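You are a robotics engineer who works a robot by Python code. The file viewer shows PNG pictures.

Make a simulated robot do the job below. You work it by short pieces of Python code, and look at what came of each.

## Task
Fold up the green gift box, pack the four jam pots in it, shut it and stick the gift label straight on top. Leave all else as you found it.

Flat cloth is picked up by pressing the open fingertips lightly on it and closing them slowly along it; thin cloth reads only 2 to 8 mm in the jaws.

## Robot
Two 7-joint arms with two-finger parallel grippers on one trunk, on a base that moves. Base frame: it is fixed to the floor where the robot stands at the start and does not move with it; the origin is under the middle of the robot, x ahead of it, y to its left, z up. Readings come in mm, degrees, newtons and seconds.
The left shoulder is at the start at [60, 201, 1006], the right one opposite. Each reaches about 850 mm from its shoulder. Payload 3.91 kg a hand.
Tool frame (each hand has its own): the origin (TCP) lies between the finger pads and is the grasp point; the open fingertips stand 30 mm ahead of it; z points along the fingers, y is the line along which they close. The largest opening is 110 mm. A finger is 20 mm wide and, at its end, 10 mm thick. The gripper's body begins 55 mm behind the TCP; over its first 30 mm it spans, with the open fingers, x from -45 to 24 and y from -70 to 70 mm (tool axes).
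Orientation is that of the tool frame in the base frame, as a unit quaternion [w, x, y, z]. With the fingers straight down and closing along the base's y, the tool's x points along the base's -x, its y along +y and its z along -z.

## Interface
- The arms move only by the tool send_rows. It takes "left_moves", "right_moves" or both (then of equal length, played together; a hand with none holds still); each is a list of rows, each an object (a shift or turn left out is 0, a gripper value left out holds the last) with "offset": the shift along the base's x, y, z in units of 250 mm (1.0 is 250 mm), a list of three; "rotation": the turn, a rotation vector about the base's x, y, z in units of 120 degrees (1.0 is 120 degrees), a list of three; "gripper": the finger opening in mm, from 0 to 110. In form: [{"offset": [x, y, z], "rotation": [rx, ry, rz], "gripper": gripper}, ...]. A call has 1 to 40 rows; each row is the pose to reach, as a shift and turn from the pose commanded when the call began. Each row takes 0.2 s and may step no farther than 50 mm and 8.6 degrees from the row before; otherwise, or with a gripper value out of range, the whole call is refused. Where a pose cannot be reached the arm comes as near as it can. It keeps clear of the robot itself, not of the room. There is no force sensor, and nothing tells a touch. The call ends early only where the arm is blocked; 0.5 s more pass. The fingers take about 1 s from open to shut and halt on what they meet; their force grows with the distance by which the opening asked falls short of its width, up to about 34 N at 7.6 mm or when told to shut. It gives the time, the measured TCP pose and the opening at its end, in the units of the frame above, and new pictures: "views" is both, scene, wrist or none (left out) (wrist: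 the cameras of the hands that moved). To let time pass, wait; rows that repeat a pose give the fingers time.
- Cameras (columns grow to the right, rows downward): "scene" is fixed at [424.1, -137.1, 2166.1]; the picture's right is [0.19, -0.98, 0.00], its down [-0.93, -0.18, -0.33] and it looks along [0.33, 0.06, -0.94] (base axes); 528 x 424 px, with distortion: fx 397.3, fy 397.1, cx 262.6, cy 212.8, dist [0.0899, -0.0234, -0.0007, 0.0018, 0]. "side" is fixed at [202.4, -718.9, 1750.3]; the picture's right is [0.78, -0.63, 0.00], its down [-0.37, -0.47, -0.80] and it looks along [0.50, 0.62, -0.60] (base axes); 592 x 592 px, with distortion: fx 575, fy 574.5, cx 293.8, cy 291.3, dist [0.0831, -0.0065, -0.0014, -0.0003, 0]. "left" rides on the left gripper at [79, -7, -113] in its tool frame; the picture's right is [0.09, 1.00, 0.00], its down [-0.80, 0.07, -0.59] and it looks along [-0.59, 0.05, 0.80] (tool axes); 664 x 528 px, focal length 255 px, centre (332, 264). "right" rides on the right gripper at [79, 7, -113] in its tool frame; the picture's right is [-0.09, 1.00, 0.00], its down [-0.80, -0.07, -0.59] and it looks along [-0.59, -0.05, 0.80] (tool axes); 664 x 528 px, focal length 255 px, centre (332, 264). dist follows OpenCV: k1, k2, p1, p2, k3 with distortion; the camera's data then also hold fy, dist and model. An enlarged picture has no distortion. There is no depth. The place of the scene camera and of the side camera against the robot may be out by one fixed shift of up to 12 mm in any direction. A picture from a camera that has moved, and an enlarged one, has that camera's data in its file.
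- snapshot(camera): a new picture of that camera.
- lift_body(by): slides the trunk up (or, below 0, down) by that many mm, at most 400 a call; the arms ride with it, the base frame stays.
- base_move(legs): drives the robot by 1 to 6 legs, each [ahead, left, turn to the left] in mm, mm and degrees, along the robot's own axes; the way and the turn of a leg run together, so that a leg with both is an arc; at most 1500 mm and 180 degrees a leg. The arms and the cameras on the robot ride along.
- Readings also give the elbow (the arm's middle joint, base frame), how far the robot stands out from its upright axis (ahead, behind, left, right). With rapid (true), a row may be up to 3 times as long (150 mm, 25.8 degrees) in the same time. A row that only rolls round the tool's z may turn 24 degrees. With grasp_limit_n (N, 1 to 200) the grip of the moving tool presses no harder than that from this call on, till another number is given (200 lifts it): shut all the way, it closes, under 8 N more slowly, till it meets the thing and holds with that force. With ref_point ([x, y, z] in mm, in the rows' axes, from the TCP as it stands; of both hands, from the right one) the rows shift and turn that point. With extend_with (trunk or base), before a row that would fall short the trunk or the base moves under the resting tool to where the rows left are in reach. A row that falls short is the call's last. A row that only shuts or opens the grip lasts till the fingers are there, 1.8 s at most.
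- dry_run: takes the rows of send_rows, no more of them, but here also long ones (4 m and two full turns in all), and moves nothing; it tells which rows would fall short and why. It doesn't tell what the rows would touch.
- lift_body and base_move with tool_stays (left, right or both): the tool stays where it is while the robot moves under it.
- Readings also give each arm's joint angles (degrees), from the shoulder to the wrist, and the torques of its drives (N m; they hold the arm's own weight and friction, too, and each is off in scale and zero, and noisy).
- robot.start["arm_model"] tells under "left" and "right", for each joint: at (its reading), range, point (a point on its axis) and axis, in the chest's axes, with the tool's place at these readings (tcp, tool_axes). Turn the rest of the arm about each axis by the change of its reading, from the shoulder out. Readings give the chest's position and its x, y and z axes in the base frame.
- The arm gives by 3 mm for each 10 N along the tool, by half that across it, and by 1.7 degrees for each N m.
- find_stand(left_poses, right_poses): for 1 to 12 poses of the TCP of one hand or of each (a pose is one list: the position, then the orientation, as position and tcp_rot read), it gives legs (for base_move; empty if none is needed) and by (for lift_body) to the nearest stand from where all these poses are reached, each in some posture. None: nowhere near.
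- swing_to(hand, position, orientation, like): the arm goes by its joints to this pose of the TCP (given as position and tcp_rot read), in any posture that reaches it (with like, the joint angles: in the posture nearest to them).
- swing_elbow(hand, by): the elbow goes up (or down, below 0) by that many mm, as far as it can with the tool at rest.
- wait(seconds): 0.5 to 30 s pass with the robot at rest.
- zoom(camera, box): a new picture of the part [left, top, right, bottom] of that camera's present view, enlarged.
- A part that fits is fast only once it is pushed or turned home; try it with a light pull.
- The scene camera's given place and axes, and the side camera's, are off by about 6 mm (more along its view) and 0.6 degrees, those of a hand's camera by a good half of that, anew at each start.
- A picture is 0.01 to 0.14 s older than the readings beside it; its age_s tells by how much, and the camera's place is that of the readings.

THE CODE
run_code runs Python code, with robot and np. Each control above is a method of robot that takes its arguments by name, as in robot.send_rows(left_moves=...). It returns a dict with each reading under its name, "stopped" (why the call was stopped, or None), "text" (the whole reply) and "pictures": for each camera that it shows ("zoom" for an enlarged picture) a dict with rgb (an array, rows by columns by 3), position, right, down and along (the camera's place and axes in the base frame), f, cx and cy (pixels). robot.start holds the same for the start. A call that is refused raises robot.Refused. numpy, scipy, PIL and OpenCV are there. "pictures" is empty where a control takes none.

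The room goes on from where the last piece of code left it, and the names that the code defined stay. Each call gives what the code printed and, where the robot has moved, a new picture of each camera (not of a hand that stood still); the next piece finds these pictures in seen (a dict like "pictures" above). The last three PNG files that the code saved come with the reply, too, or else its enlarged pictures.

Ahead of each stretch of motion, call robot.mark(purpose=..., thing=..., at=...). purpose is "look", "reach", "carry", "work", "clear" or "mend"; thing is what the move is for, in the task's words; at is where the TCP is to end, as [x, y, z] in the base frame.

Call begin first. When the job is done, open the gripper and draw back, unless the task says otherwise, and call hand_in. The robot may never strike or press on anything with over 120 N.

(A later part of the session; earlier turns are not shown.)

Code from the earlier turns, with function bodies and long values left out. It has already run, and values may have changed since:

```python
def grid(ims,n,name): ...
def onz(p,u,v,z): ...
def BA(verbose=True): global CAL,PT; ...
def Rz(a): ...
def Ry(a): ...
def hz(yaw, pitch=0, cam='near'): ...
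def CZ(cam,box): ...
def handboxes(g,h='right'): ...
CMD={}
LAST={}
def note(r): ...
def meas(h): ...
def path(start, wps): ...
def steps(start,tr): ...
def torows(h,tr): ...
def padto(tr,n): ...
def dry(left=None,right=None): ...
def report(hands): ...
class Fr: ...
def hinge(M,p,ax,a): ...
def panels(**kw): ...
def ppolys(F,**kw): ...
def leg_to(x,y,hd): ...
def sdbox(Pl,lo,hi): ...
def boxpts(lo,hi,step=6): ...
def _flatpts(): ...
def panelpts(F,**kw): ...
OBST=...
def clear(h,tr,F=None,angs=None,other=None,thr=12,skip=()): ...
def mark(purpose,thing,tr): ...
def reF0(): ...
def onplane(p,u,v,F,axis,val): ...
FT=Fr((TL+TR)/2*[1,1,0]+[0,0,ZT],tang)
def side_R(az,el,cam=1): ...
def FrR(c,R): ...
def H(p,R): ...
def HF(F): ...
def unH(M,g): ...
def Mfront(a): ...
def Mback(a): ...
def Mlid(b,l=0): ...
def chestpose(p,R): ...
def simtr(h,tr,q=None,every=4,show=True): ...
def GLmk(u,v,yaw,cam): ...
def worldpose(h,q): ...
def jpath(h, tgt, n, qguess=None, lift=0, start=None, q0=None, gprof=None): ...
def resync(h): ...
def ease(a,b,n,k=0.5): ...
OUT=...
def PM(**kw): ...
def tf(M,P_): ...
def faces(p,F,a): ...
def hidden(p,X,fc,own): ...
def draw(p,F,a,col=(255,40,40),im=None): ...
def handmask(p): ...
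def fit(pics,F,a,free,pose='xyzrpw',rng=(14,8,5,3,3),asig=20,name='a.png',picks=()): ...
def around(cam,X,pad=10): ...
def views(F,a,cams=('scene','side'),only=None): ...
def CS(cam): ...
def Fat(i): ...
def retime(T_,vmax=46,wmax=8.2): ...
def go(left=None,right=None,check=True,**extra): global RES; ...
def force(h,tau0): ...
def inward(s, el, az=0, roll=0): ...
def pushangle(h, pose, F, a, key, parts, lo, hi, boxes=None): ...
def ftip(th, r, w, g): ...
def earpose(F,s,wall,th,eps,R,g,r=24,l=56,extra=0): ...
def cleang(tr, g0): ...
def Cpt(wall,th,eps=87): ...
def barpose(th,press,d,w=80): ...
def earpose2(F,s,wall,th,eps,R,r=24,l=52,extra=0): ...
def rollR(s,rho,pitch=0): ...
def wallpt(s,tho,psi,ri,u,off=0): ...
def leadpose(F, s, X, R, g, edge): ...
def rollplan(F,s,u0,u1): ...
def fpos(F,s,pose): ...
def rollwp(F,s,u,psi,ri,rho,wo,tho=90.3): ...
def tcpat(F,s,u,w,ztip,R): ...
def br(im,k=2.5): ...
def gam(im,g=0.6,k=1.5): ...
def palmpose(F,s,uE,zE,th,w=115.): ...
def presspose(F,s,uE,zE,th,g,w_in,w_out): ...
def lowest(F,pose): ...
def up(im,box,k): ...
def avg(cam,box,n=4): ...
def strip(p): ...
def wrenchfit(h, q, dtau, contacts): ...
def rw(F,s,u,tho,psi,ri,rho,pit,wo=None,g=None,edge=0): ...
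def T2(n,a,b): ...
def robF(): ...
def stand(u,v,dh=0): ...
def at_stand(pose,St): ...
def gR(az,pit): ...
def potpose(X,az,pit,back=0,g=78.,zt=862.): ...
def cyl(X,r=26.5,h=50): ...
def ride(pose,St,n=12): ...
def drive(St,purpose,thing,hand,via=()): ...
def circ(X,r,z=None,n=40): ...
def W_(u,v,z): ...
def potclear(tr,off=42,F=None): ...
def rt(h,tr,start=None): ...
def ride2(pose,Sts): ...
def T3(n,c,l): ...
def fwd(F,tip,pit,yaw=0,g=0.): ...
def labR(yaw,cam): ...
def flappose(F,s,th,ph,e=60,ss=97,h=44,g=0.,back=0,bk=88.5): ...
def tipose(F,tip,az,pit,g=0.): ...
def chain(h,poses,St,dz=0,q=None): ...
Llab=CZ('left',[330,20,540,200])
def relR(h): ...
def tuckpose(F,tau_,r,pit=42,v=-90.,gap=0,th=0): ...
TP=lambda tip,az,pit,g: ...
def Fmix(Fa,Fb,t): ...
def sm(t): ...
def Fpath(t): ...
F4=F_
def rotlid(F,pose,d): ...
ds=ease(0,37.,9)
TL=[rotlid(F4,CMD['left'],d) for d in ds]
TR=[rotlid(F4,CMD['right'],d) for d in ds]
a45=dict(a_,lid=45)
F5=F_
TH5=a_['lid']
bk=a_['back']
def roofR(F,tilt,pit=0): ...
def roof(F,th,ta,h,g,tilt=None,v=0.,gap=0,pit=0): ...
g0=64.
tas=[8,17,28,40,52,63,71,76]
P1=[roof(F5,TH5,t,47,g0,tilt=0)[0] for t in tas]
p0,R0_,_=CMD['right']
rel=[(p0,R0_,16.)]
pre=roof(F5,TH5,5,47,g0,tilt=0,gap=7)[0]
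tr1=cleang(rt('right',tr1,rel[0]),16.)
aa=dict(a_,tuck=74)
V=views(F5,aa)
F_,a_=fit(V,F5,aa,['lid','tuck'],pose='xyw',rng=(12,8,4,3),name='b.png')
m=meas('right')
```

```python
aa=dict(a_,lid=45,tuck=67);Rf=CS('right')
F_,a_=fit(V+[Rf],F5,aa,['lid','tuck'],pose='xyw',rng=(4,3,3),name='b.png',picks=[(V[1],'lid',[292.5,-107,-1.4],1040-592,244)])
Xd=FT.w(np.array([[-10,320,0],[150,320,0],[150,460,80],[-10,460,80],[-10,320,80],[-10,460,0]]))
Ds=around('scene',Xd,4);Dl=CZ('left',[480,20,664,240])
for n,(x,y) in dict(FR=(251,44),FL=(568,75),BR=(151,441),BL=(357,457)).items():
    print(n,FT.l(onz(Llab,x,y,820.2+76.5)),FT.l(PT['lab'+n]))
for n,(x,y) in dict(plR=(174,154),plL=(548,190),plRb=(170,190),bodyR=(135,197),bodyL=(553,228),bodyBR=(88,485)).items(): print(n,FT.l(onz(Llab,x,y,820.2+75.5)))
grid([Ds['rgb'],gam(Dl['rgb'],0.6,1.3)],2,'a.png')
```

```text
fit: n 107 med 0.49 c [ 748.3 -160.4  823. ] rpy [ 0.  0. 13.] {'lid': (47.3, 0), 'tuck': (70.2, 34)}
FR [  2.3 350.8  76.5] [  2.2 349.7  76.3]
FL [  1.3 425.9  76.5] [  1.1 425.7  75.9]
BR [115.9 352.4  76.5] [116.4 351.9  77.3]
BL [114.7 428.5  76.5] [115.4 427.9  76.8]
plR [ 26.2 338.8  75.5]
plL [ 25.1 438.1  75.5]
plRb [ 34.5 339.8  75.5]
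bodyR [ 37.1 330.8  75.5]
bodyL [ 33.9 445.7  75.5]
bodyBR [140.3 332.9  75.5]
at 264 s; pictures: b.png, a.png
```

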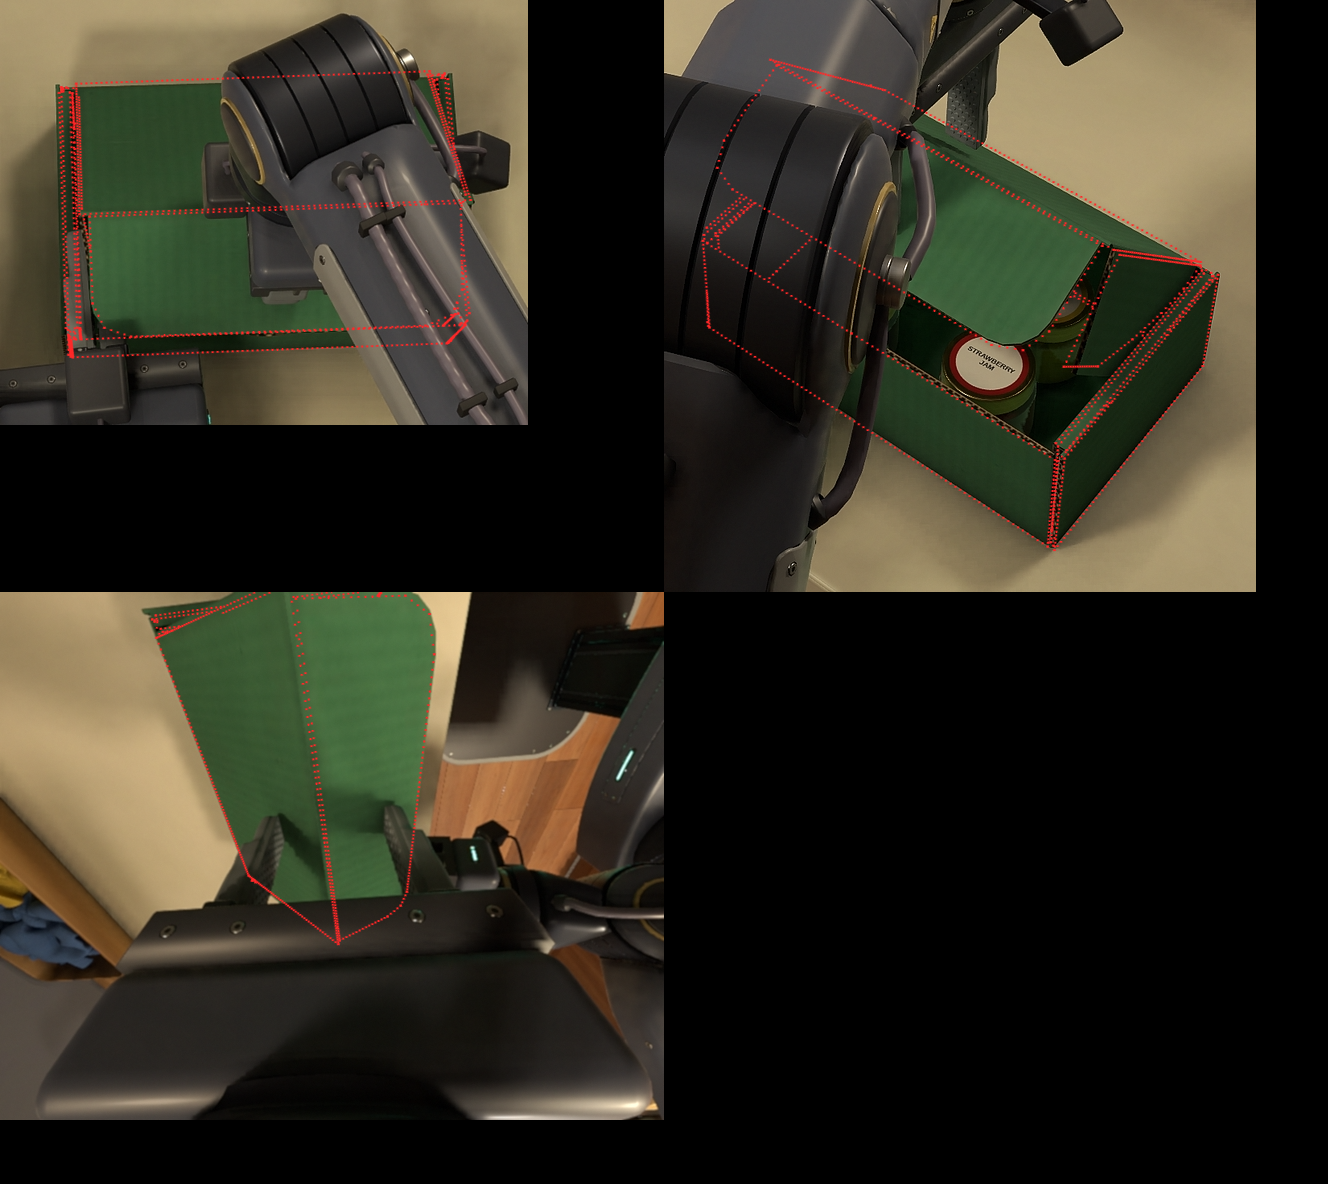

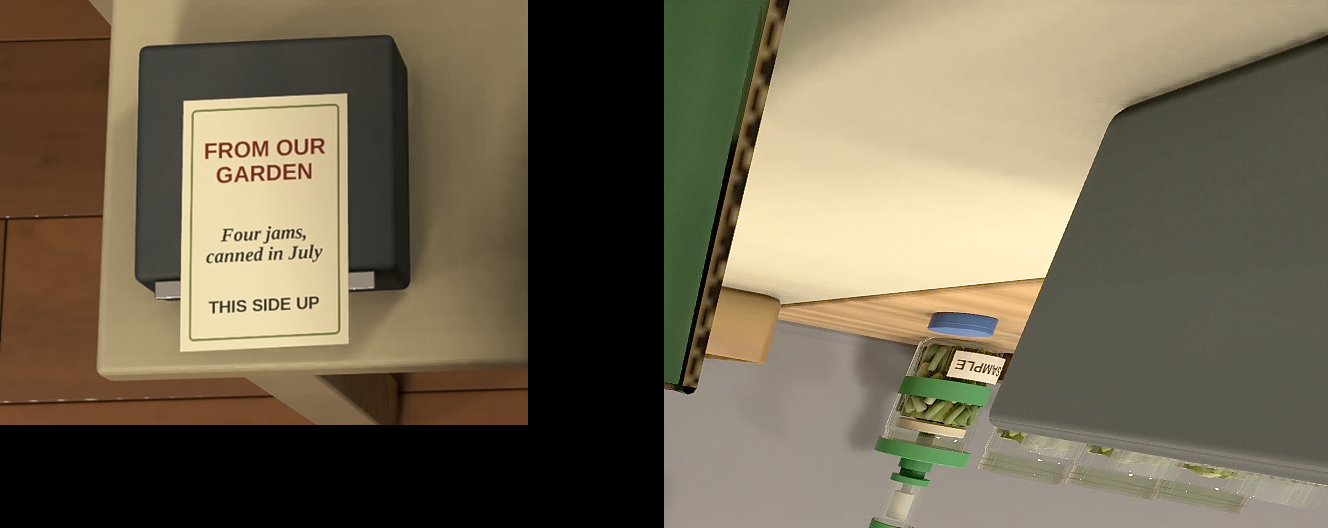

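```python
F6=F_
OBST['disp']=((33,327,0),(145,451,76));OBST['peel']=((25,338,62),(36,439,76))
LABF=Fr(W_(1.8,388.3,76.4),FT.ang+0.9)   # origin: middle of the label's front edge
def labgrip(LF,yaw,cam,dv,depth,g,back=0,pit=0):
    R=LF.R@Ry(pit)@hz(yaw,0,cam);return (np.ravel(LF.w([depth,dv,0]))-(30+back)*R[:,2],R,g)
p0,R0_,_=CMD['left'];wd=(p0-70*R0_[:,2],R0_,16.)
for yaw,cam in((-25,'left'),(-25,'right'),(-40,'left'),(-40,'right'),(0,'left'),(0,'right')):
    pre=labgrip(LABF,yaw,cam,8,16,40.,back=45);G=labgrip(LABF,yaw,cam,8,16,40.)
    LAY=Fr(np.ravel(F6.w([-57,0,92])),F6.ang);lay=labgrip(LAY,yaw,cam,8,16,0.,pit=8)
    tr=path('left',[wd+(3,),pre+(14,),G+(3,),(G[0]+[0,0,45],G[1],0.,3),(lay[0]+[0,0,30],G[1],0.,9),lay+(3,)])
    print(yaw,cam,end=' ');d=robot.dry_run(left_moves=torows('left',tr));print(d['text'][:260]);simtr('left',tr,every=8)
```

```text
-25 left left hand would fall short: row 8, 9, 10, 11, 12, 13, 14, 15, 16, 17, 18, 19, 20, 21, 22, 23, 24, 25, 26, 27, 28, 29, 30, 31, 32, 33, 34, 35 (row 8: joint 4, 5 at its end (1 is at the shoulder); short by 24.0 mm and 9.0 degrees; another posture of the arm reac
  left 0 [  -3   40   21  131 -149   75  147] err 0
  left 6 [   2   40   16  151 -163   96  140] err 10
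  left 7 [ -11   42   -8  151 -163  100  146] err 56
  left 8 [ -39   65  -51  151 -163  110  171] err 64
  left 9 [ -33   79  -63  151 -163  114  171] err 83
  left 10 [ -22   91  -74  151 -163  114  171] err 141
  left 11 [  -6   99  -84  151 -163  114  171] err 224
  left 12 [  13  103  -91  151 -163  114  171] err 325
  left 13 [  35  107  -98  151 -147  114  171] err 430
  left 14 [  44  117 -122  151 -113  114  171] err 357
  left 15 [  15  117 -108  151 -122  114  171] err 266
  left 16 [  19  117 -110  151 -124  114  171] err 277
  left 17 [  14  117 -108  149 -132  114  171] err 255
  left 18 [   4  117 -102  141 -144  114  171] err 197
  left 19 [  -1  117 -100  137 -149  114  171] err 172
  left 20 [   0  113 -101  139 -153  114  171] err 191
  left 21 [   3  106 -103  144 -160  114  171] err 231
  left 22 [   6  102 -104  148 -163  114  171] err 272
  left 23 [   5  102 -104  151 -163  114  171] err 283
  left 24 [ -10  106 -101  146 -163  114  171] err 189
  left 25 [ -26  109  -96  142 -163  114  171] err 102
  left 26 [ -41  110  -91  141 -163  114  171] err 39
  left 27 [ -54  111  -87  139 -163  107  171] err 23
  left 28 [ -65  112  -85  136 -163   94  171] err 24
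  left 29 [ -72  111  -82  132 -163   84  171] err 26
  left 30 [ -75  107  -80  129 -163   78  166] err 28
  left 31 [ -76  104  -78  128 -163   76  163] err 29
  left 32 [ -76  104  -78  128 -163   76  164] err 36
  left 33 [ -75  106  -78  128 -163   76  168] err 49
  left 34 [ -76  108  -79  128 -163   76  171] err 56
-25 right left hand would fall short: row 8, 9, 10, 11, 12, 13, 14, 15 (row 8: joint 4, 5 at its end (1 is at the shoulder); short by 24.0 mm and 8.0 degrees; another posture of the arm reaches the last pose; with extend_with the robot looks for a place from which the r
  left 0 [  -3   40   21  131 -149   75  147] err 0
  left 6 [  22   35   37  151 -163   81  161] err 12
  left 7 [  43   37   48  151 -163   78  162] err 59
  left 8 [  76   58   71  151 -163   68  143] err 84
  left 9 [  97   89   86  151 -163   50  108] err 25
  left 16 [ 116   63   65  132 -113  -31   94] err 0
  left 24 [ 98  53  66 137 -71 -34  67] err 0
  left 32 [ 32  69  53 128 -12 -68  24] err 0
  left 34 [ 32  69  52 127  -7 -65  25] err 0
-40 left left hand would fall short: row 7, 8, 9, 10, 11, 12, 13, 14, 15, 16, 17, 18, 19, 20, 21, 22, 23, 24, 25, 26, 27, 28, 29, 30, 31, 32, 33, 34, 35 (row 7: joint 4, 5, 7 at its end (1 is at the shoulder); short by 6.0 mm and 2.0 degrees; another posture of the arm
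  left 0 [  -3   40   21  131 -149   75  147] err 0
  left 6 [  -1   39    8  151 -163   96  145] err 35
  left 7 [ -23   48  -29  151 -163  105  160] err 85
  left 8 [ -35   71  -59  151 -163  114  171] err 95
  left 9 [ -25   84  -74  151 -163  114  171] err 159
  left 10 [  -7   92  -89  151 -163  114  171] err 265
  left 11 [  20   94 -100  151 -163  114  171] err 410
  left 12 [  62   86 -104  151 -163  114  171] err 639
  left 13 [ 22  81 -80 145 -64  43  68] err 652
  left 16 [ 31  43 -39 119  88 105  96] err 0
  left 24 [ 34  30 -16 126  93  83 100] err 0
  left 32 [  7  46  11 124 144  63  75] err 0
  left 34 [  7  47  11 123 144  59  78] err 0
-40 right left hand would fall short: row 8, 9 (row 8: joint 4, 5 at its end (1 is at the shoulder); short by 17.0 mm and 6.0 degrees; another posture of the arm reaches the last pose; with extend_with the robot looks for a place from which the rows are in reach)
  left 0 [  -3   40   21  131 -149   75  147] err 0
  left 6 [  28   32   40  151 -163   74  159] err 13
  left 7 [  63   44   67  151 -163   66  146] err 43
  left 8 [  87   70   85  151 -163   50  118] err 10
  left 16 [  99   47   46  119 -122  -57  110] err 0
  left 24 [ 81  36  41 126 -99 -55 102] err 0
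  left 32 [ 34  57  44 124 -33 -48  49] err 0
  left 34 [ 34  58  42 123 -30 -45  51] err 0
0 left left hand would fall short: row 8, 9, 10, 11, 12, 13, 14, 15, 16, 17, 18, 19, 27, 28, 29, 30, 31, 32, 33, 34, 35 (row 8: joint 4 at its end (1 is at the shoulder); short by 8.0 mm and 3.0 degrees; another posture of the arm reaches the last pose; with extend_w
  left 0 [  -3   40   21  131 -149   75  147] err 0
  left 7 [  -4   41   15  151 -155   99  134] err 17
  left 8 [  -5   44    6  151 -161  104  129] err 32
  left 9 [ -15   49  -13  151 -163  109  132] err 41
  left 10 [ -29   63  -37  151 -163  113  146] err 42
  left 11 [ -35   81  -51  151 -161  114  159] err 33
  left 12 [ -36   99  -60  151 -152  114  171] err 27
  left 13 [ -31  107  -65  151 -147  114  171] err 38
  left 14 [ -27  113  -68  151 -143  114  171] err 47
  left 15 [ -24  117  -71  151 -141  114  171] err 54
  left 16 [ -22  117  -73  151 -140  114  171] err 60
  left 17 [ -23  116  -74  149 -144  114  171] err 44
  left 18 [ -27  113  -75  146 -149  114  171] err 17
  left 19 [ -29  111  -76  145 -151  114  170] err 5
  left 20 [ -29  110  -78  146 -154  114  171] err 7
  left 21 [ -29  107  -83  148 -159  114  171] err 11
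  left 22 [ -30  105  -86  149 -163  114  171] err 13
  left 24 [ -42  102  -81  150 -163  106  166] err 5
  left 25 [ -54   95  -74  149 -163   95  156] err 3
  left 32 [ -77   75  -50  122 -135   55  107] err 0
  left 34 [ -73   72  -46  122 -138   52  104] err 0
0 right left hand would fall short: row 8, 9, 10, 11, 12, 13, 14, 15, 16, 17, 18, 19, 20, 21, 22, 23, 24, 25, 26, 27, 28, 29, 30, 31, 32, 33, 34, 35 (row 8: joint 4, 7 at its end (1 is at the shoulder); short by 17.0 mm and 6.0 degrees; another posture of the arm reac
  left 0 [  -3   40   21  131 -149   75  147] err 0
  left 6 [  12   41   34  151 -157   94  163] err 6
  left 7 [  18   43   33  151 -163   98  170] err 28
  left 8 [  29   47   35  151 -163  100  171] err 71
  left 9 [  43   50   38  151 -163  101  171] err 124
  left 10 [  61   55   44  151 -163   97  171] err 185
  left 11 [  81   64   49  151 -163   92  171] err 252
  left 12 [ 100   79   50  151 -163   85  171] err 314
  left 13 [ 128  103   55  151 -163   60  145] err 268
  left 14 [ 128  117   73  151 -163   33  108] err 37
  left 15 [ 128  117   73  151 -163   30  111] err 26
  left 16 [ 128  117   74  150 -163   28  113] err 23
  left 17 [ 126  117   77  149 -163   30  113] err 21
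  left 18 [ 120  117   80  146 -163   34  115] err 25
  left 19 [ 116  117   81  145 -163   36  115] err 26
  left 20 [ 114  117   84  146 -163   38  117] err 22
  left 21 [ 109  117   89  148 -163   43  120] err 16
  left 22 [ 106  117   93  149 -163   46  122] err 12
  left 23 [ 103  117   92  149 -163   49  122] err 20
  left 24 [  97  117   90  150 -163   56  124] err 45
  left 25 [  87  117   86  151 -163   67  129] err 92
  left 26 [  72  117   81  151 -163   81  139] err 154
  left 27 [  51   95   70  148 -163   98  167] err 164
  left 28 [  36   83   62  140 -163  102  171] err 132
  left 29 [  28   84   62  133 -163  104  171] err 122
  left 30 [  23   85   62  128 -163  104  171] err 116
  left 31 [  21   86   62  126 -163  104  171] err 114
  left 32 [  22   87   62  126 -163  104  171] err 109
  left 33 [  22   89   63  125 -163  103  171] err 99
  left 34 [  23   90   64  125 -163  102  171] err 92
at 264 s; pictures: scene, side
```

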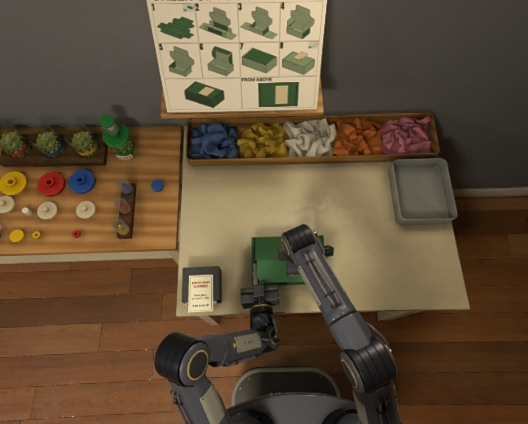

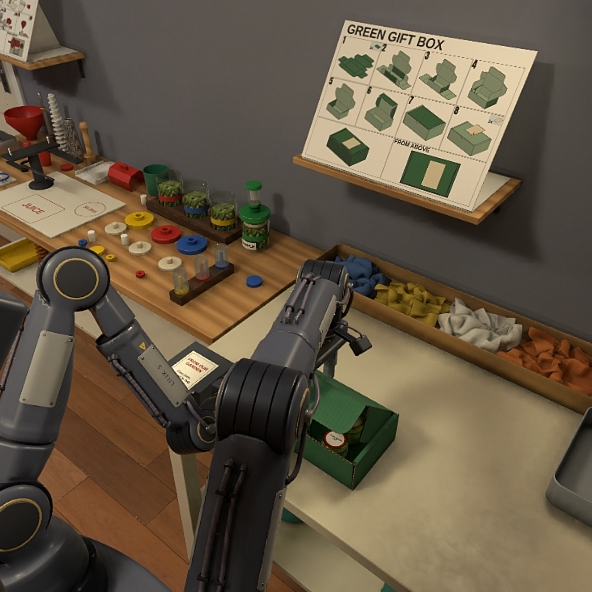

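```python
p0,R0_,_=CMD['left'];relL=[(p0,R0_,16.)]
trL=path(relL[0],[(p0-88*R0_[:,2],R0_,16.,4)])
seq=[(46.5,75),(46.8,77),(47,80),(47.5,86),(48.5,93),(50,100),(52,106),(54.5,110),(56.5,111.5),(57.5,112)]
P2=[roof(F6,th,ta,47,g0,tilt=(0 if i<2 else None)) for i,(th,ta) in enumerate(seq)];print([round(t,1) for _,t in P2]);P2=[p for p,_ in P2]
print(steps('right',P2),F6.l(CMD['right'][0]),F6.l(P2[0][0]))
clear('right',P2,F6,lambda i:dict(a_,lid=seq[i][0],tuck=seq[i][1]),other=('left',trL),thr=20)
clear('left',padto(trL,len(seq)),F6,lambda i:dict(a_,lid=seq[i][0],tuck=seq[i][1]),thr=20,skip=('flL',))
mark('clear','left lid flap of the gift box',trL);go(left=relL)
mark('work','tuck of the gift box lid',P2);go(left=trL,right=P2)
aa=dict(a_,lid=57,tuck=107,flL=89,flR=89);V=views(F6,aa);Lf=CS('left');F_,a_=fit(V+[Lf],F6,aa,['lid','tuck'],pose='xyw',rng=(8,5,3,3),name='b.png')
print(FT.l(F_.c),F_.ang-FT.ang,'tucktip',tf(PM(**a_)['tuck'],[360.5,0,-2.8]))
m=meas('right');print('right',F_.l(m[0]+m[1]@[0,32,30]),F_.l(m[0]+m[1]@[0,-32,30]),m[2])
```

```text
[0, 0, np.float64(3.6), np.float64(5.1), np.float64(6.4), np.float64(7.2), np.float64(8.0), np.float64(9.3), np.float64(10.7), np.float64(11.6)]
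(np.float64(7.1), np.float64(3.6)) [-31.7   0.4 186.4] [-35.6  -0.  181.9]
right near: tipB-lid -1@0, tipA-tuck 1@0, midA-tuck 10@9, midB-lid 14@1
left near: tipB-tuck -1@1, midB-tuck -1@0, tipA-tuck 14@1, midA-tuck 15@0
t 264.8 rows 1
left p [673.7 -72.3 945.6] dp [0.9 0.  0.3] dR [ 0.  -0.  -0.1] g 16.2 q [  -4   41   18  128 -151   72  147] tau [-7.09, -7.33, 2.17, -3.47, -0.68, 0.69, 0.11]
t 267.0 rows 10
left p [590.1 -95.3 966.3] dp [-0.6  0.1 -0.9] dR [-0.   0.1 -0.1] g 16.2 q [  -9   35   24  142 -141   82  150] tau [-5.35, -5.61, 1.07, -2.77, -0.34, 0.64, 0.04]
right p [ 718.4 -166.2  966.6] dp [-1.4  0.8  0.5] dR [-0.   0.6  0.2] g 64.0 q [-43  48 -24  73  -6  60 -64] tau [-3.37, -12.74, -0.52, -6.36, -0.49, -0.69, 0.07]
fit: n 94 med 0.43 c [ 776.6 -151.1  823. ] rpy [ 0.  0. 14.] {'lid': (63.9, 0), 'tuck': (78.6, 45)}
[193.7 109.1   2.8] 1.4619950761031166 tucktip [-95.5   0.   87.2]
right [-85.7  -0.3 108. ] [-22.9  -1.1 120.3] 64.0
at 267 s; pictures: scene, right, left, side, b.png
```

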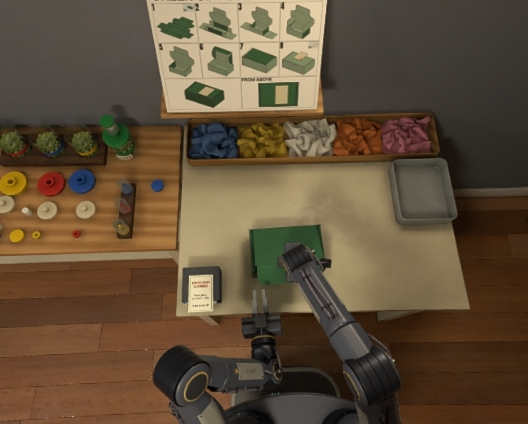

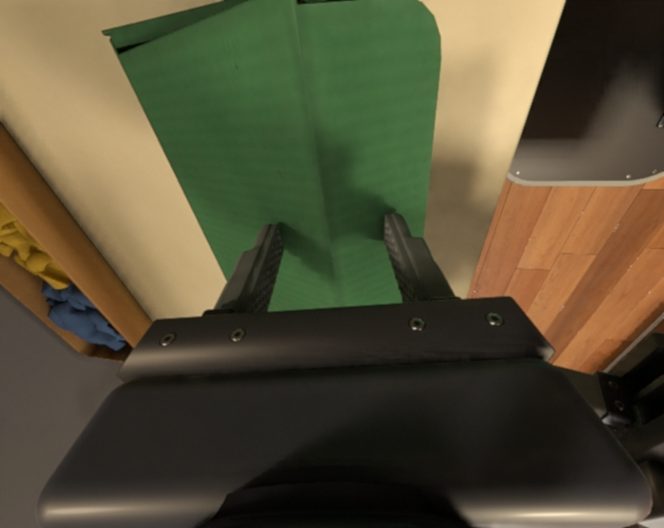

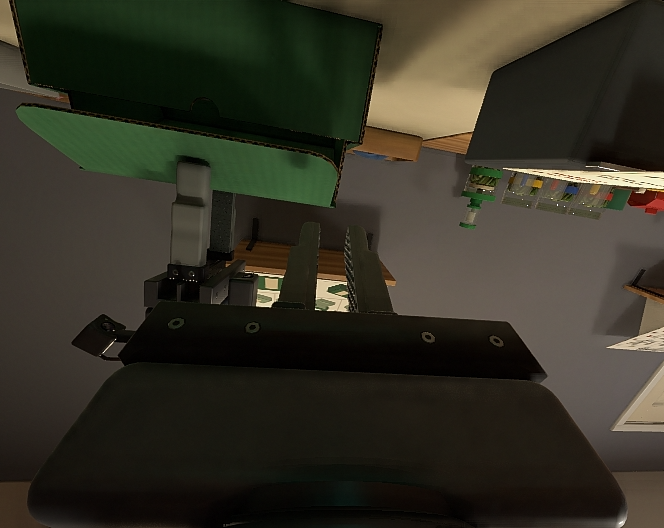

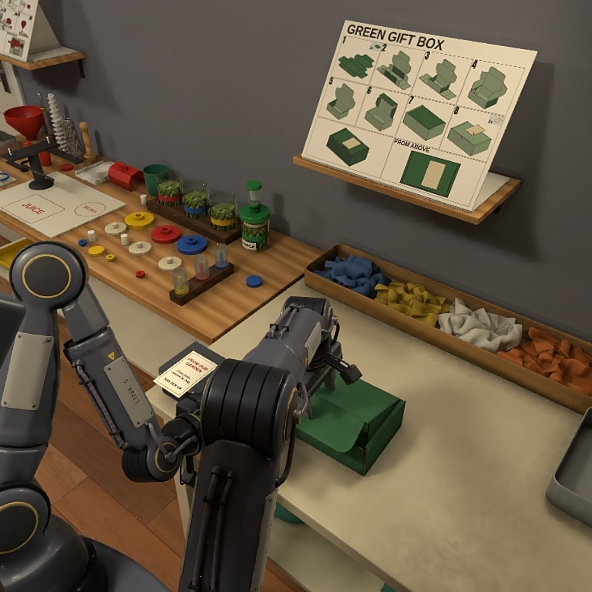

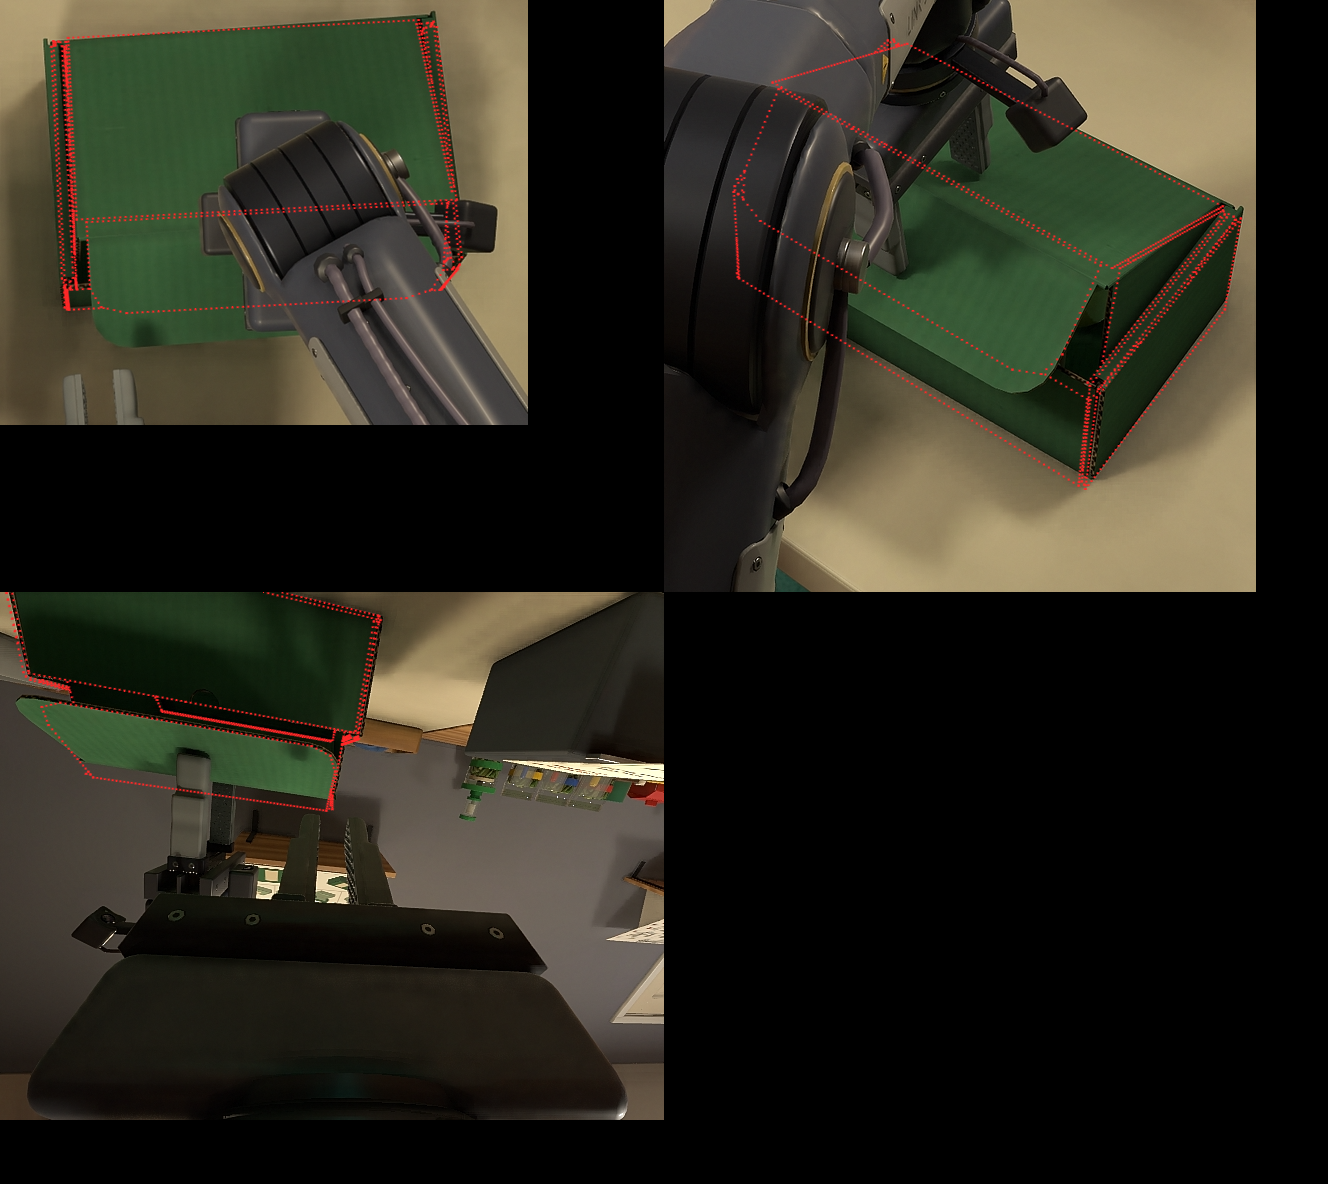

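```python
Rf=CS('right')
aa=dict(a_,lid=67,tuck=56);F_,a_=fit(V+[Lf,Rf],F_,aa,['lid','tuck'],pose='xyw',rng=(6,4,3,3),name='b.png')
F7=F_;print(FT.l(F_.c),F_.ang-FT.ang,'tucktip',tf(PM(**a_)['tuck'],[360.5,0,-2.8]))
m=meas('right');print('right',F_.l(m[0]+m[1]@[0,32,30]),F_.l(m[0]+m[1]@[0,-32,30]),m[2])
def rimpose(F,z,pit=18,g=90.,u=0,az=-90): return tipose(F,[u,119.5,z],az,pit,g)
for name,wps in (('a',[tipose(F7,[-125,140,150],-20,58,30.)+(4,),tipose(F7,[-45,140,135],-68,28,70.)+(8,),rimpose(F7,100)+(4,),rimpose(F7,76)+(3,)]),
                 ('b',[tipose(F7,[-95,150,160],0,40,30.)+(6,),tipose(F7,[-35,145,135],-55,15,70.)+(8,),rimpose(F7,100)+(5,),rimpose(F7,76)+(3,)]),
                 ('c',[tipose(F7,[-110,150,150],-45,68,30.)+(6,),tipose(F7,[-35,145,135],-88,45,70.)+(7,),rimpose(F7,100)+(5,),rimpose(F7,76)+(3,)])):
    tr=path('left',wps);print(name,steps('left',tr),robot.dry_run(left_moves=torows('left',tr))['text'][:400]);simtr('left',tr,every=3)
```

```text
fit: n 151 med 0.49 c [ 779.6 -149.5  823. ] rpy [ 0.   0.  15.5] {'lid': (70.1, 0), 'tuck': (56.1, 79)}
[197.  109.9   2.8] 3.026322349708492 tucktip [-114.7    0.    87.6]
right [-89.1   1.4 108. ] [-26.3  -1.1 120.3] 64.0
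a (np.float64(20.4), np.float64(8.4)) every row is in reach
  left 0 [  -3   29   25  143 -144   72  146] err 0
  left 3 [  23    9   33  135 -155   19  132] err 0
  left 6 [   7   10    7  120 -150  -13  110] err 0
  left 9 [ -12   22  -16   98 -157  -42  106] err 0
  left 12 [ -23   38  -33   77 -153  -64   94] err 0
  left 15 [ -26   54  -47   61 -145  -77   79] err 0
  left 18 [ -29   60  -56   63 -135  -77   74] err 0
b (np.float64(17.0), np.float64(9.7)) every row is in reach
  left 0 [  -6   31   26  141 -138   74  145] err 0
  left 3 [   1   14   27  128 -103   40  105] err 0
  left 6 [  5  16  27 112 -65  40  61] err 0
  left 9 [ 14  24  34  98 -44  50  18] err 0
  left 12 [ 18  36  40  82 -38  65 -16] err 0
  left 15 [ 18  46  44  70 -38  73 -42] err 0
  left 18 [ 16  54  45  61 -39  78 -63] err 0
  left 21 [ 17  55  44  63 -38  74 -63] err 0
c (np.float64(16.6), np.float64(9.6)) every row is in reach
  left 0 [  -3   32   24  143 -149   76  148] err 0
  left 2 [  45   29   56  143 -163   50  133] err 32
  left 3 [  70   44   79  138 -163   32  104] err 0
  left 6 [  70   33   69  120 -142  -14   73] err 0
  left 9 [  37   30   32   96 -152  -47   77] err 0
  left 12 [  12   38    6   73 -157  -69   79] err 0
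  left 15 [ -13   46  -22   62 -157  -75   84] err 0
  left 18 [ -25   54  -44   62 -146  -75   80] err 0
  left 20 [ -27   58  -52   63 -139  -75   75] err 0
at 267 s; pictures: scene, side, b.png
```

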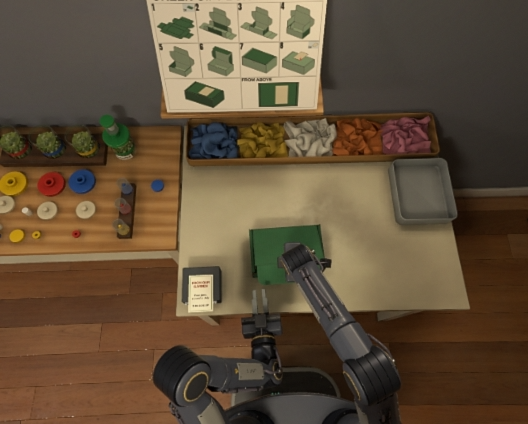

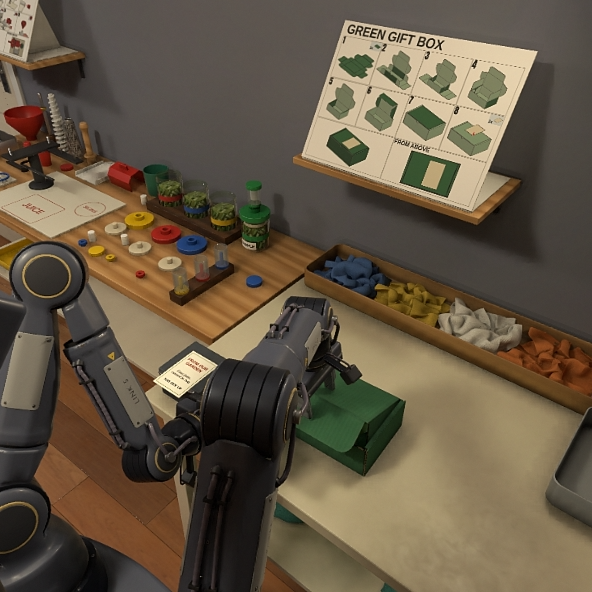

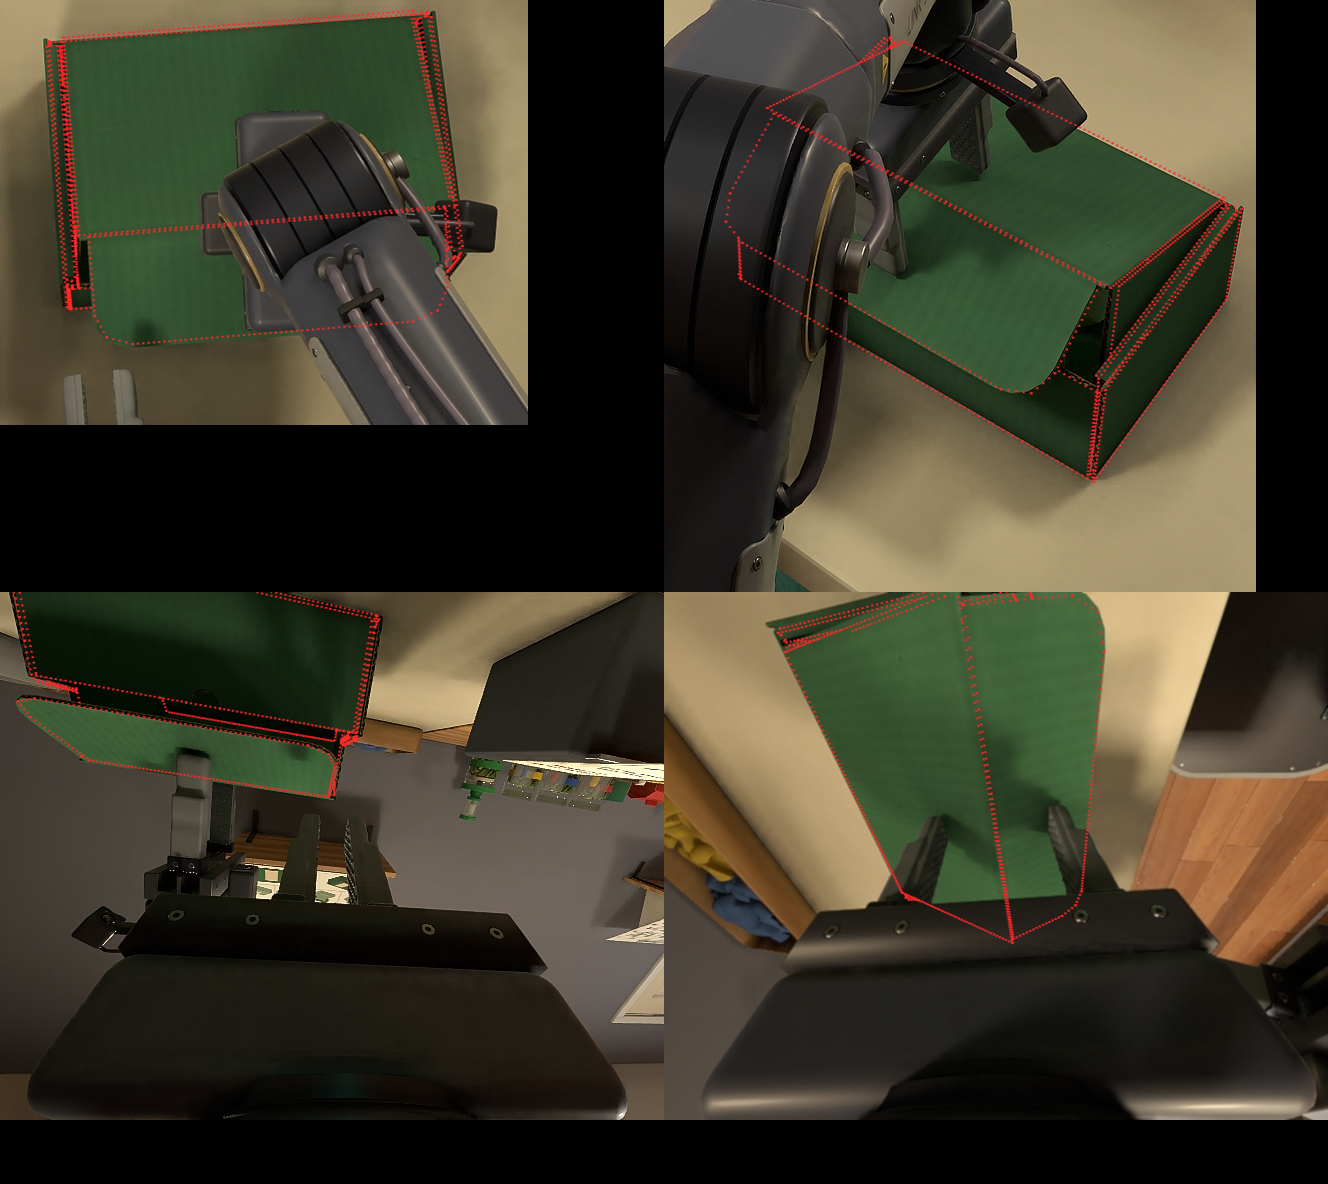

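```python
def span(F,front,tilt,g,v=0.):
    R=roofR(F,tilt);Rl=F.R.T@R;sy=-np.sign(Rl[0,1]);return (np.ravel(F.w(np.array([front[0],v,front[1]])-Rl@[0,sy*g/2,30])),R,float(g))
def rimpose(F,z,pit=18,g=90.,u=0,az=-90): return tipose(F,[u,122.5,z],az,pit,g)
wps=[tipose(F7,[-100,150,160],-3,42,26.)+(7,),tipose(F7,[-35,148,135],-55,17,66.)+(8,),rimpose(F7,100)+(5,),rimpose(F7,82)+(2,)]
trL=cleang(rt('left',path('left',wps)),16.)
trR=path('right',[span(F7,(-96,136),12,72)+(4,),span(F7,(-138,128),12,110)+(6,)]);trR=cleang([(p,R,64. if i<2 else g) for i,(p,R,g) in enumerate(trR)],64.)
aa=dict(a_,tuck=38,lid=67)
clear('left',trL,F7,aa,other=('right',trR),thr=20);clear('right',trR[3:],F7,aa,thr=20)
mark('mend','green gift box',trL);go(left=trL,right=trR)
tauL=np.array(LAST['left_joint torques']);tauR=np.array(LAST['right_joint torques'])
V=views(F7,aa);Rf=CS('right');Lf=CS('left');F_,a_=fit(V+[Rf,Lf],F7,aa,['lid','tuck'],pose='xyw',rng=(14,9,5,3,3),name='b.png')
print(FT.l(F_.c),F_.ang-FT.ang,'tucktip',tf(PM(**a_)['tuck'],[360.5,0,-2.8]))
m=meas('left');print('left',F_.l(m[0]+m[1]@[0,50,30]),F_.l(m[0]+m[1]@[0,-50,30]));m=meas('right');print('right',F_.l(m[0]+m[1]@[0,55,30]),F_.l(m[0]+m[1]@[0,-55,30]),m[2])
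```

```text
left near: tipB-flL 5@22, tipA-lid 6@22, tipA-flL 6@22, tipA-oL 8@22, tipA-rL 8@22, tipB-oL 8@22, tipB-rL 8@22, tipB-lid 8@17, tipA-iL 10@22, tipB-iL 10@22, tipB-tuck 11@16, midB-flL 12@22, midB-lid 12@19, tipB-efL 13@22, tipA-ebL 13@22, midB-tuck 17@19
right near: tipA-tuck 12@0
t 272.1 rows 23
left p [743.3 -21.2 934.2] dp [-1.1  1.3  0.7] dR [-0.1  0.2  0.2] g 89.9 q [ 18  54  44  63 -38  75 -63] tau [-8.61, -11.12, 3.65, -4.03, 0.26, -0.3, 0.07]
right p [ 690.9 -174.9  991.5] dp [-1.6 -1.2 -0.3] dR [-0.2 -0.2 -0.2] g 109.8 q [-47  43 -25  79  -7  59 -64] tau [-3.88, -11.47, 0.12, -5.78, -0.06, 0.13, 0.03]
fit: n 153 med 0.43 c [ 780.  -149.3  823. ] rpy [ 0.   0.  15.4] {'lid': (59.3, 0), 'tuck': (60.6, 45)}
[197.5 110.1   2.8] 2.872116429943537 tucktip [-106.4    0.   118.2]
left [ 48.5 124.2  82.5] [-51.5 123.6  82.8]
right [-140.2   -1.3  127.6] [-32.7  -1.2 150.8] 109.8
at 272 s; pictures: scene, right, left, side, b.png
```

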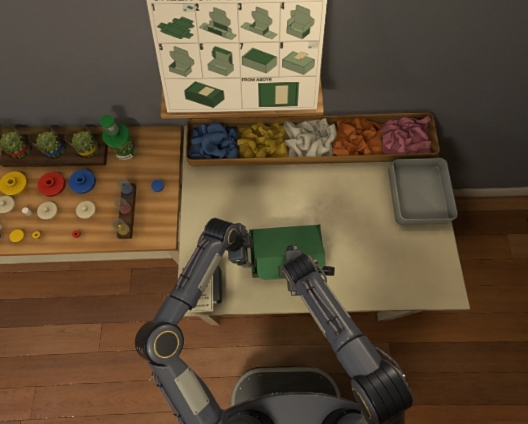

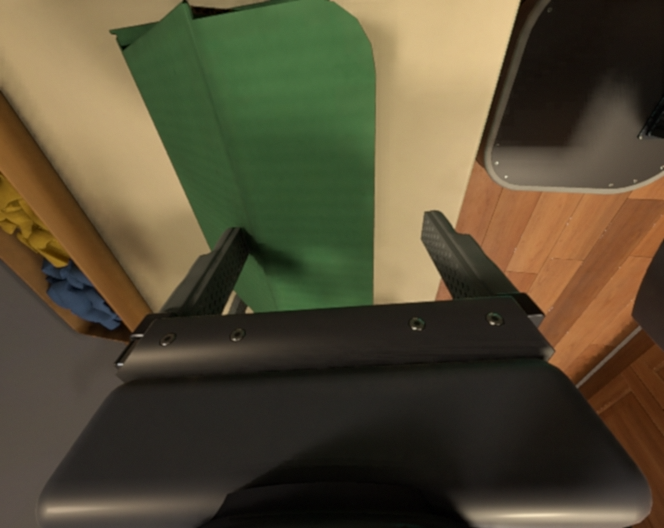

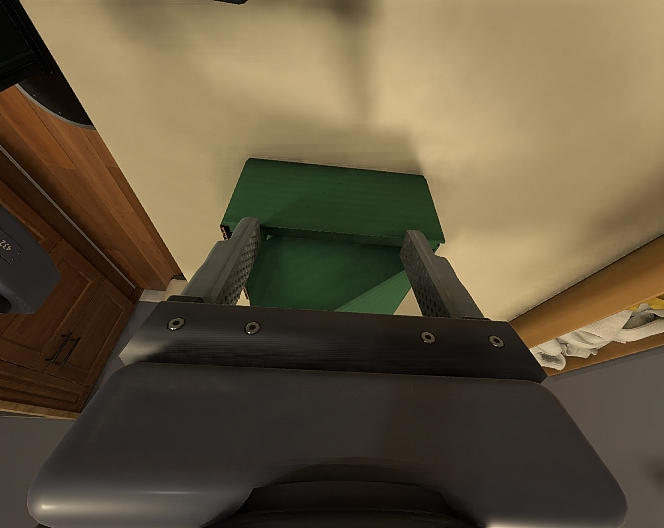

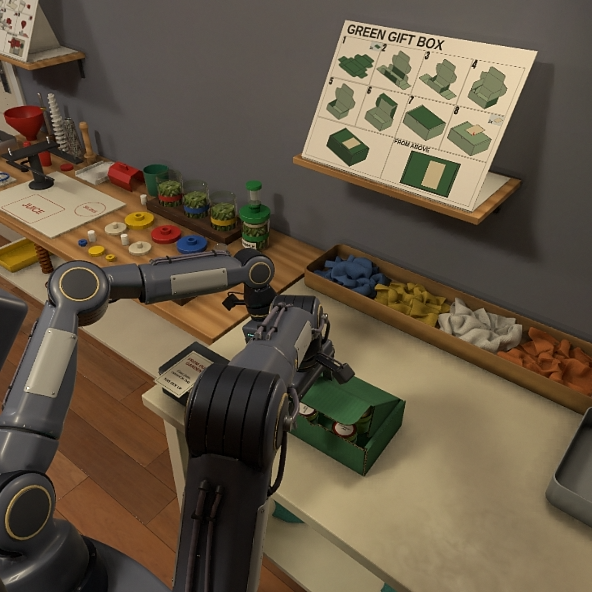

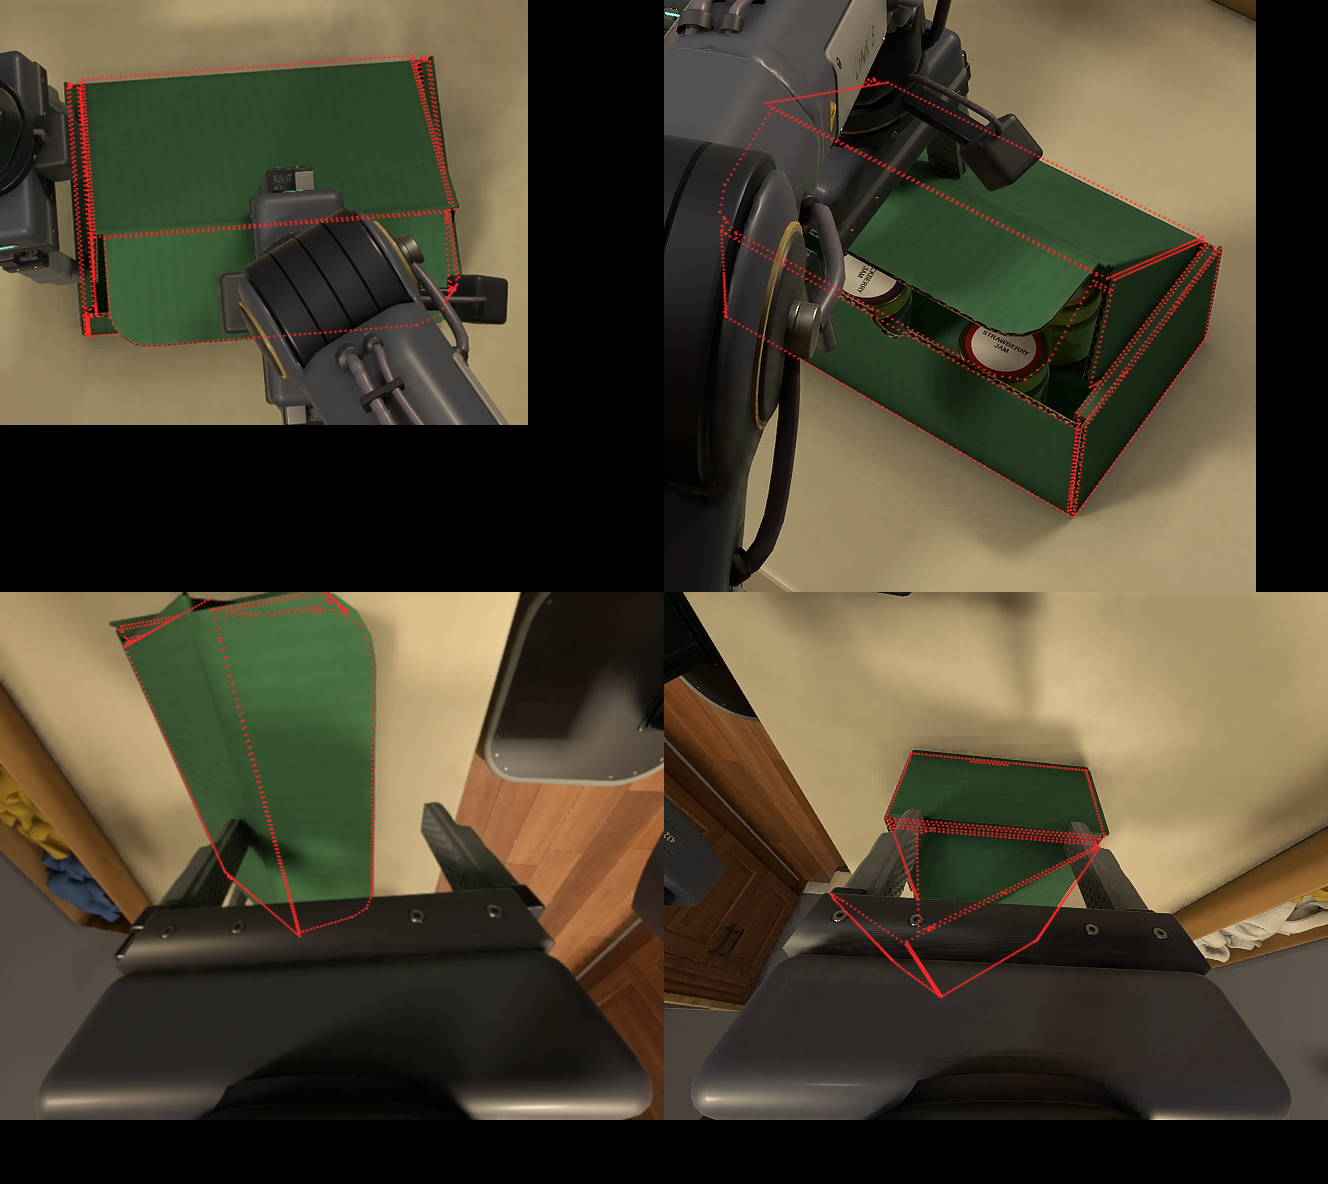

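```python
import inspect
a_['lid']=55;a_['tuck']=40
pics=views(F7,a_)
F8,a8=fit(pics,F7,a_,['lid','tuck'],pose='xyw',rng=(10,6,4,3),name='a.png')
pr=CS('right');pl=CS('left')
grid([draw(pr,F8,a8),draw(pl,F8,a8)],2,'b.png')
print(OUT)
```

```text
fit: n 110 med 0.38 c [ 779.9 -149.3  823. ] rpy [ 0.   0.  15.5] {'lid': (59.1, 0), 'tuck': (24.9, 38)}
{'floor': ([(-74, -117.5), (74, -117.5), (74, 117.5), (-74, 117.5)], []), 'front': ([(-74, -115), (-74, 115), (-147.5, 115), (-147.5, 12), (-147.5, -12), (-147.5, -115)], [2, 4]), 'back': ([(74, -115), (74, 115), (149, 115), (149, -115)], []), 'lid': ([(149, -107), (149, 107), (292.5, 107), (292.5, -107)], []), 'tuck': ([(292.5, -101.5), (292.5, 101.5), (341, 101.5), (355, 95.5), (360.5, 81), (360.5, -81), (355, -95.5), (341, -101.5)], [1, 4, 7]), 'efL': ([(-77, 114.5), (-77, 181), (-80, 184), (-130.5, 184), (-143, 159), (-146, 114.5)], [0, 2, 3, 4]), 'ebL': ([(77, 114.5), (77, 181), (80, 184), (130.5, 184), (143, 159), (146, 114.5)], [0, 2, 3, 4]), 'flL': ([(151, 107), (154, 122), (165, 138), (185, 155), (212, 172), (262.5, 172), (285, 107)], [3, 4, 5]), 'oL': ([(-75, 117.5), (75, 117.5), (75, 193), (-75, 193)], [1, 3]), 'rL': ([(-71, 193), (71, 193), (71, 199.5), (-71, 199.5)], []), 'iL': ([(-71, 199.5), (71, 199.5), (68, 271.5), (55, 271.5), (22, 271.5), (-22, 271.5), (-55, 271.5), (-68, 271.5)], [1, 2, 4, 6, 7]), 'efR': ([(-77, -114.5), (-77, -181), (-80, -184), (-130.5, -184), (-143, -159), (-146, -114.5)], [0, 2, 3, 4]), 'ebR': ([(77, -114.5), (77, -181), (80, -184), (130.5, -184), (143, -159), (146, -114.5)], [0, 2, 3, 4]), 'flR': ([(151, -107), (154, -122), (165, -138), (185, -155), (212, -172), (262.5, -172), (285, -107)], [3, 4, 5]), 'oR': ([(-75, -117.5), (75, -117.5), (75, -193), (-75, -193)], [1, 3]), 'rR': ([(-71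, -193), (71, -193), (71, -199.5), (-71, -199.5)], []), 'iR': ([(-71, -199.5), (71, -199.5), (68, -271.5), (55, -271.5), (22, -271.5), (-22, -271.5), (-55, -271.5), (-68, -271.5)], [1, 2, 4, 6, 7])}
at 272 s; pictures: a.png, b.png
```

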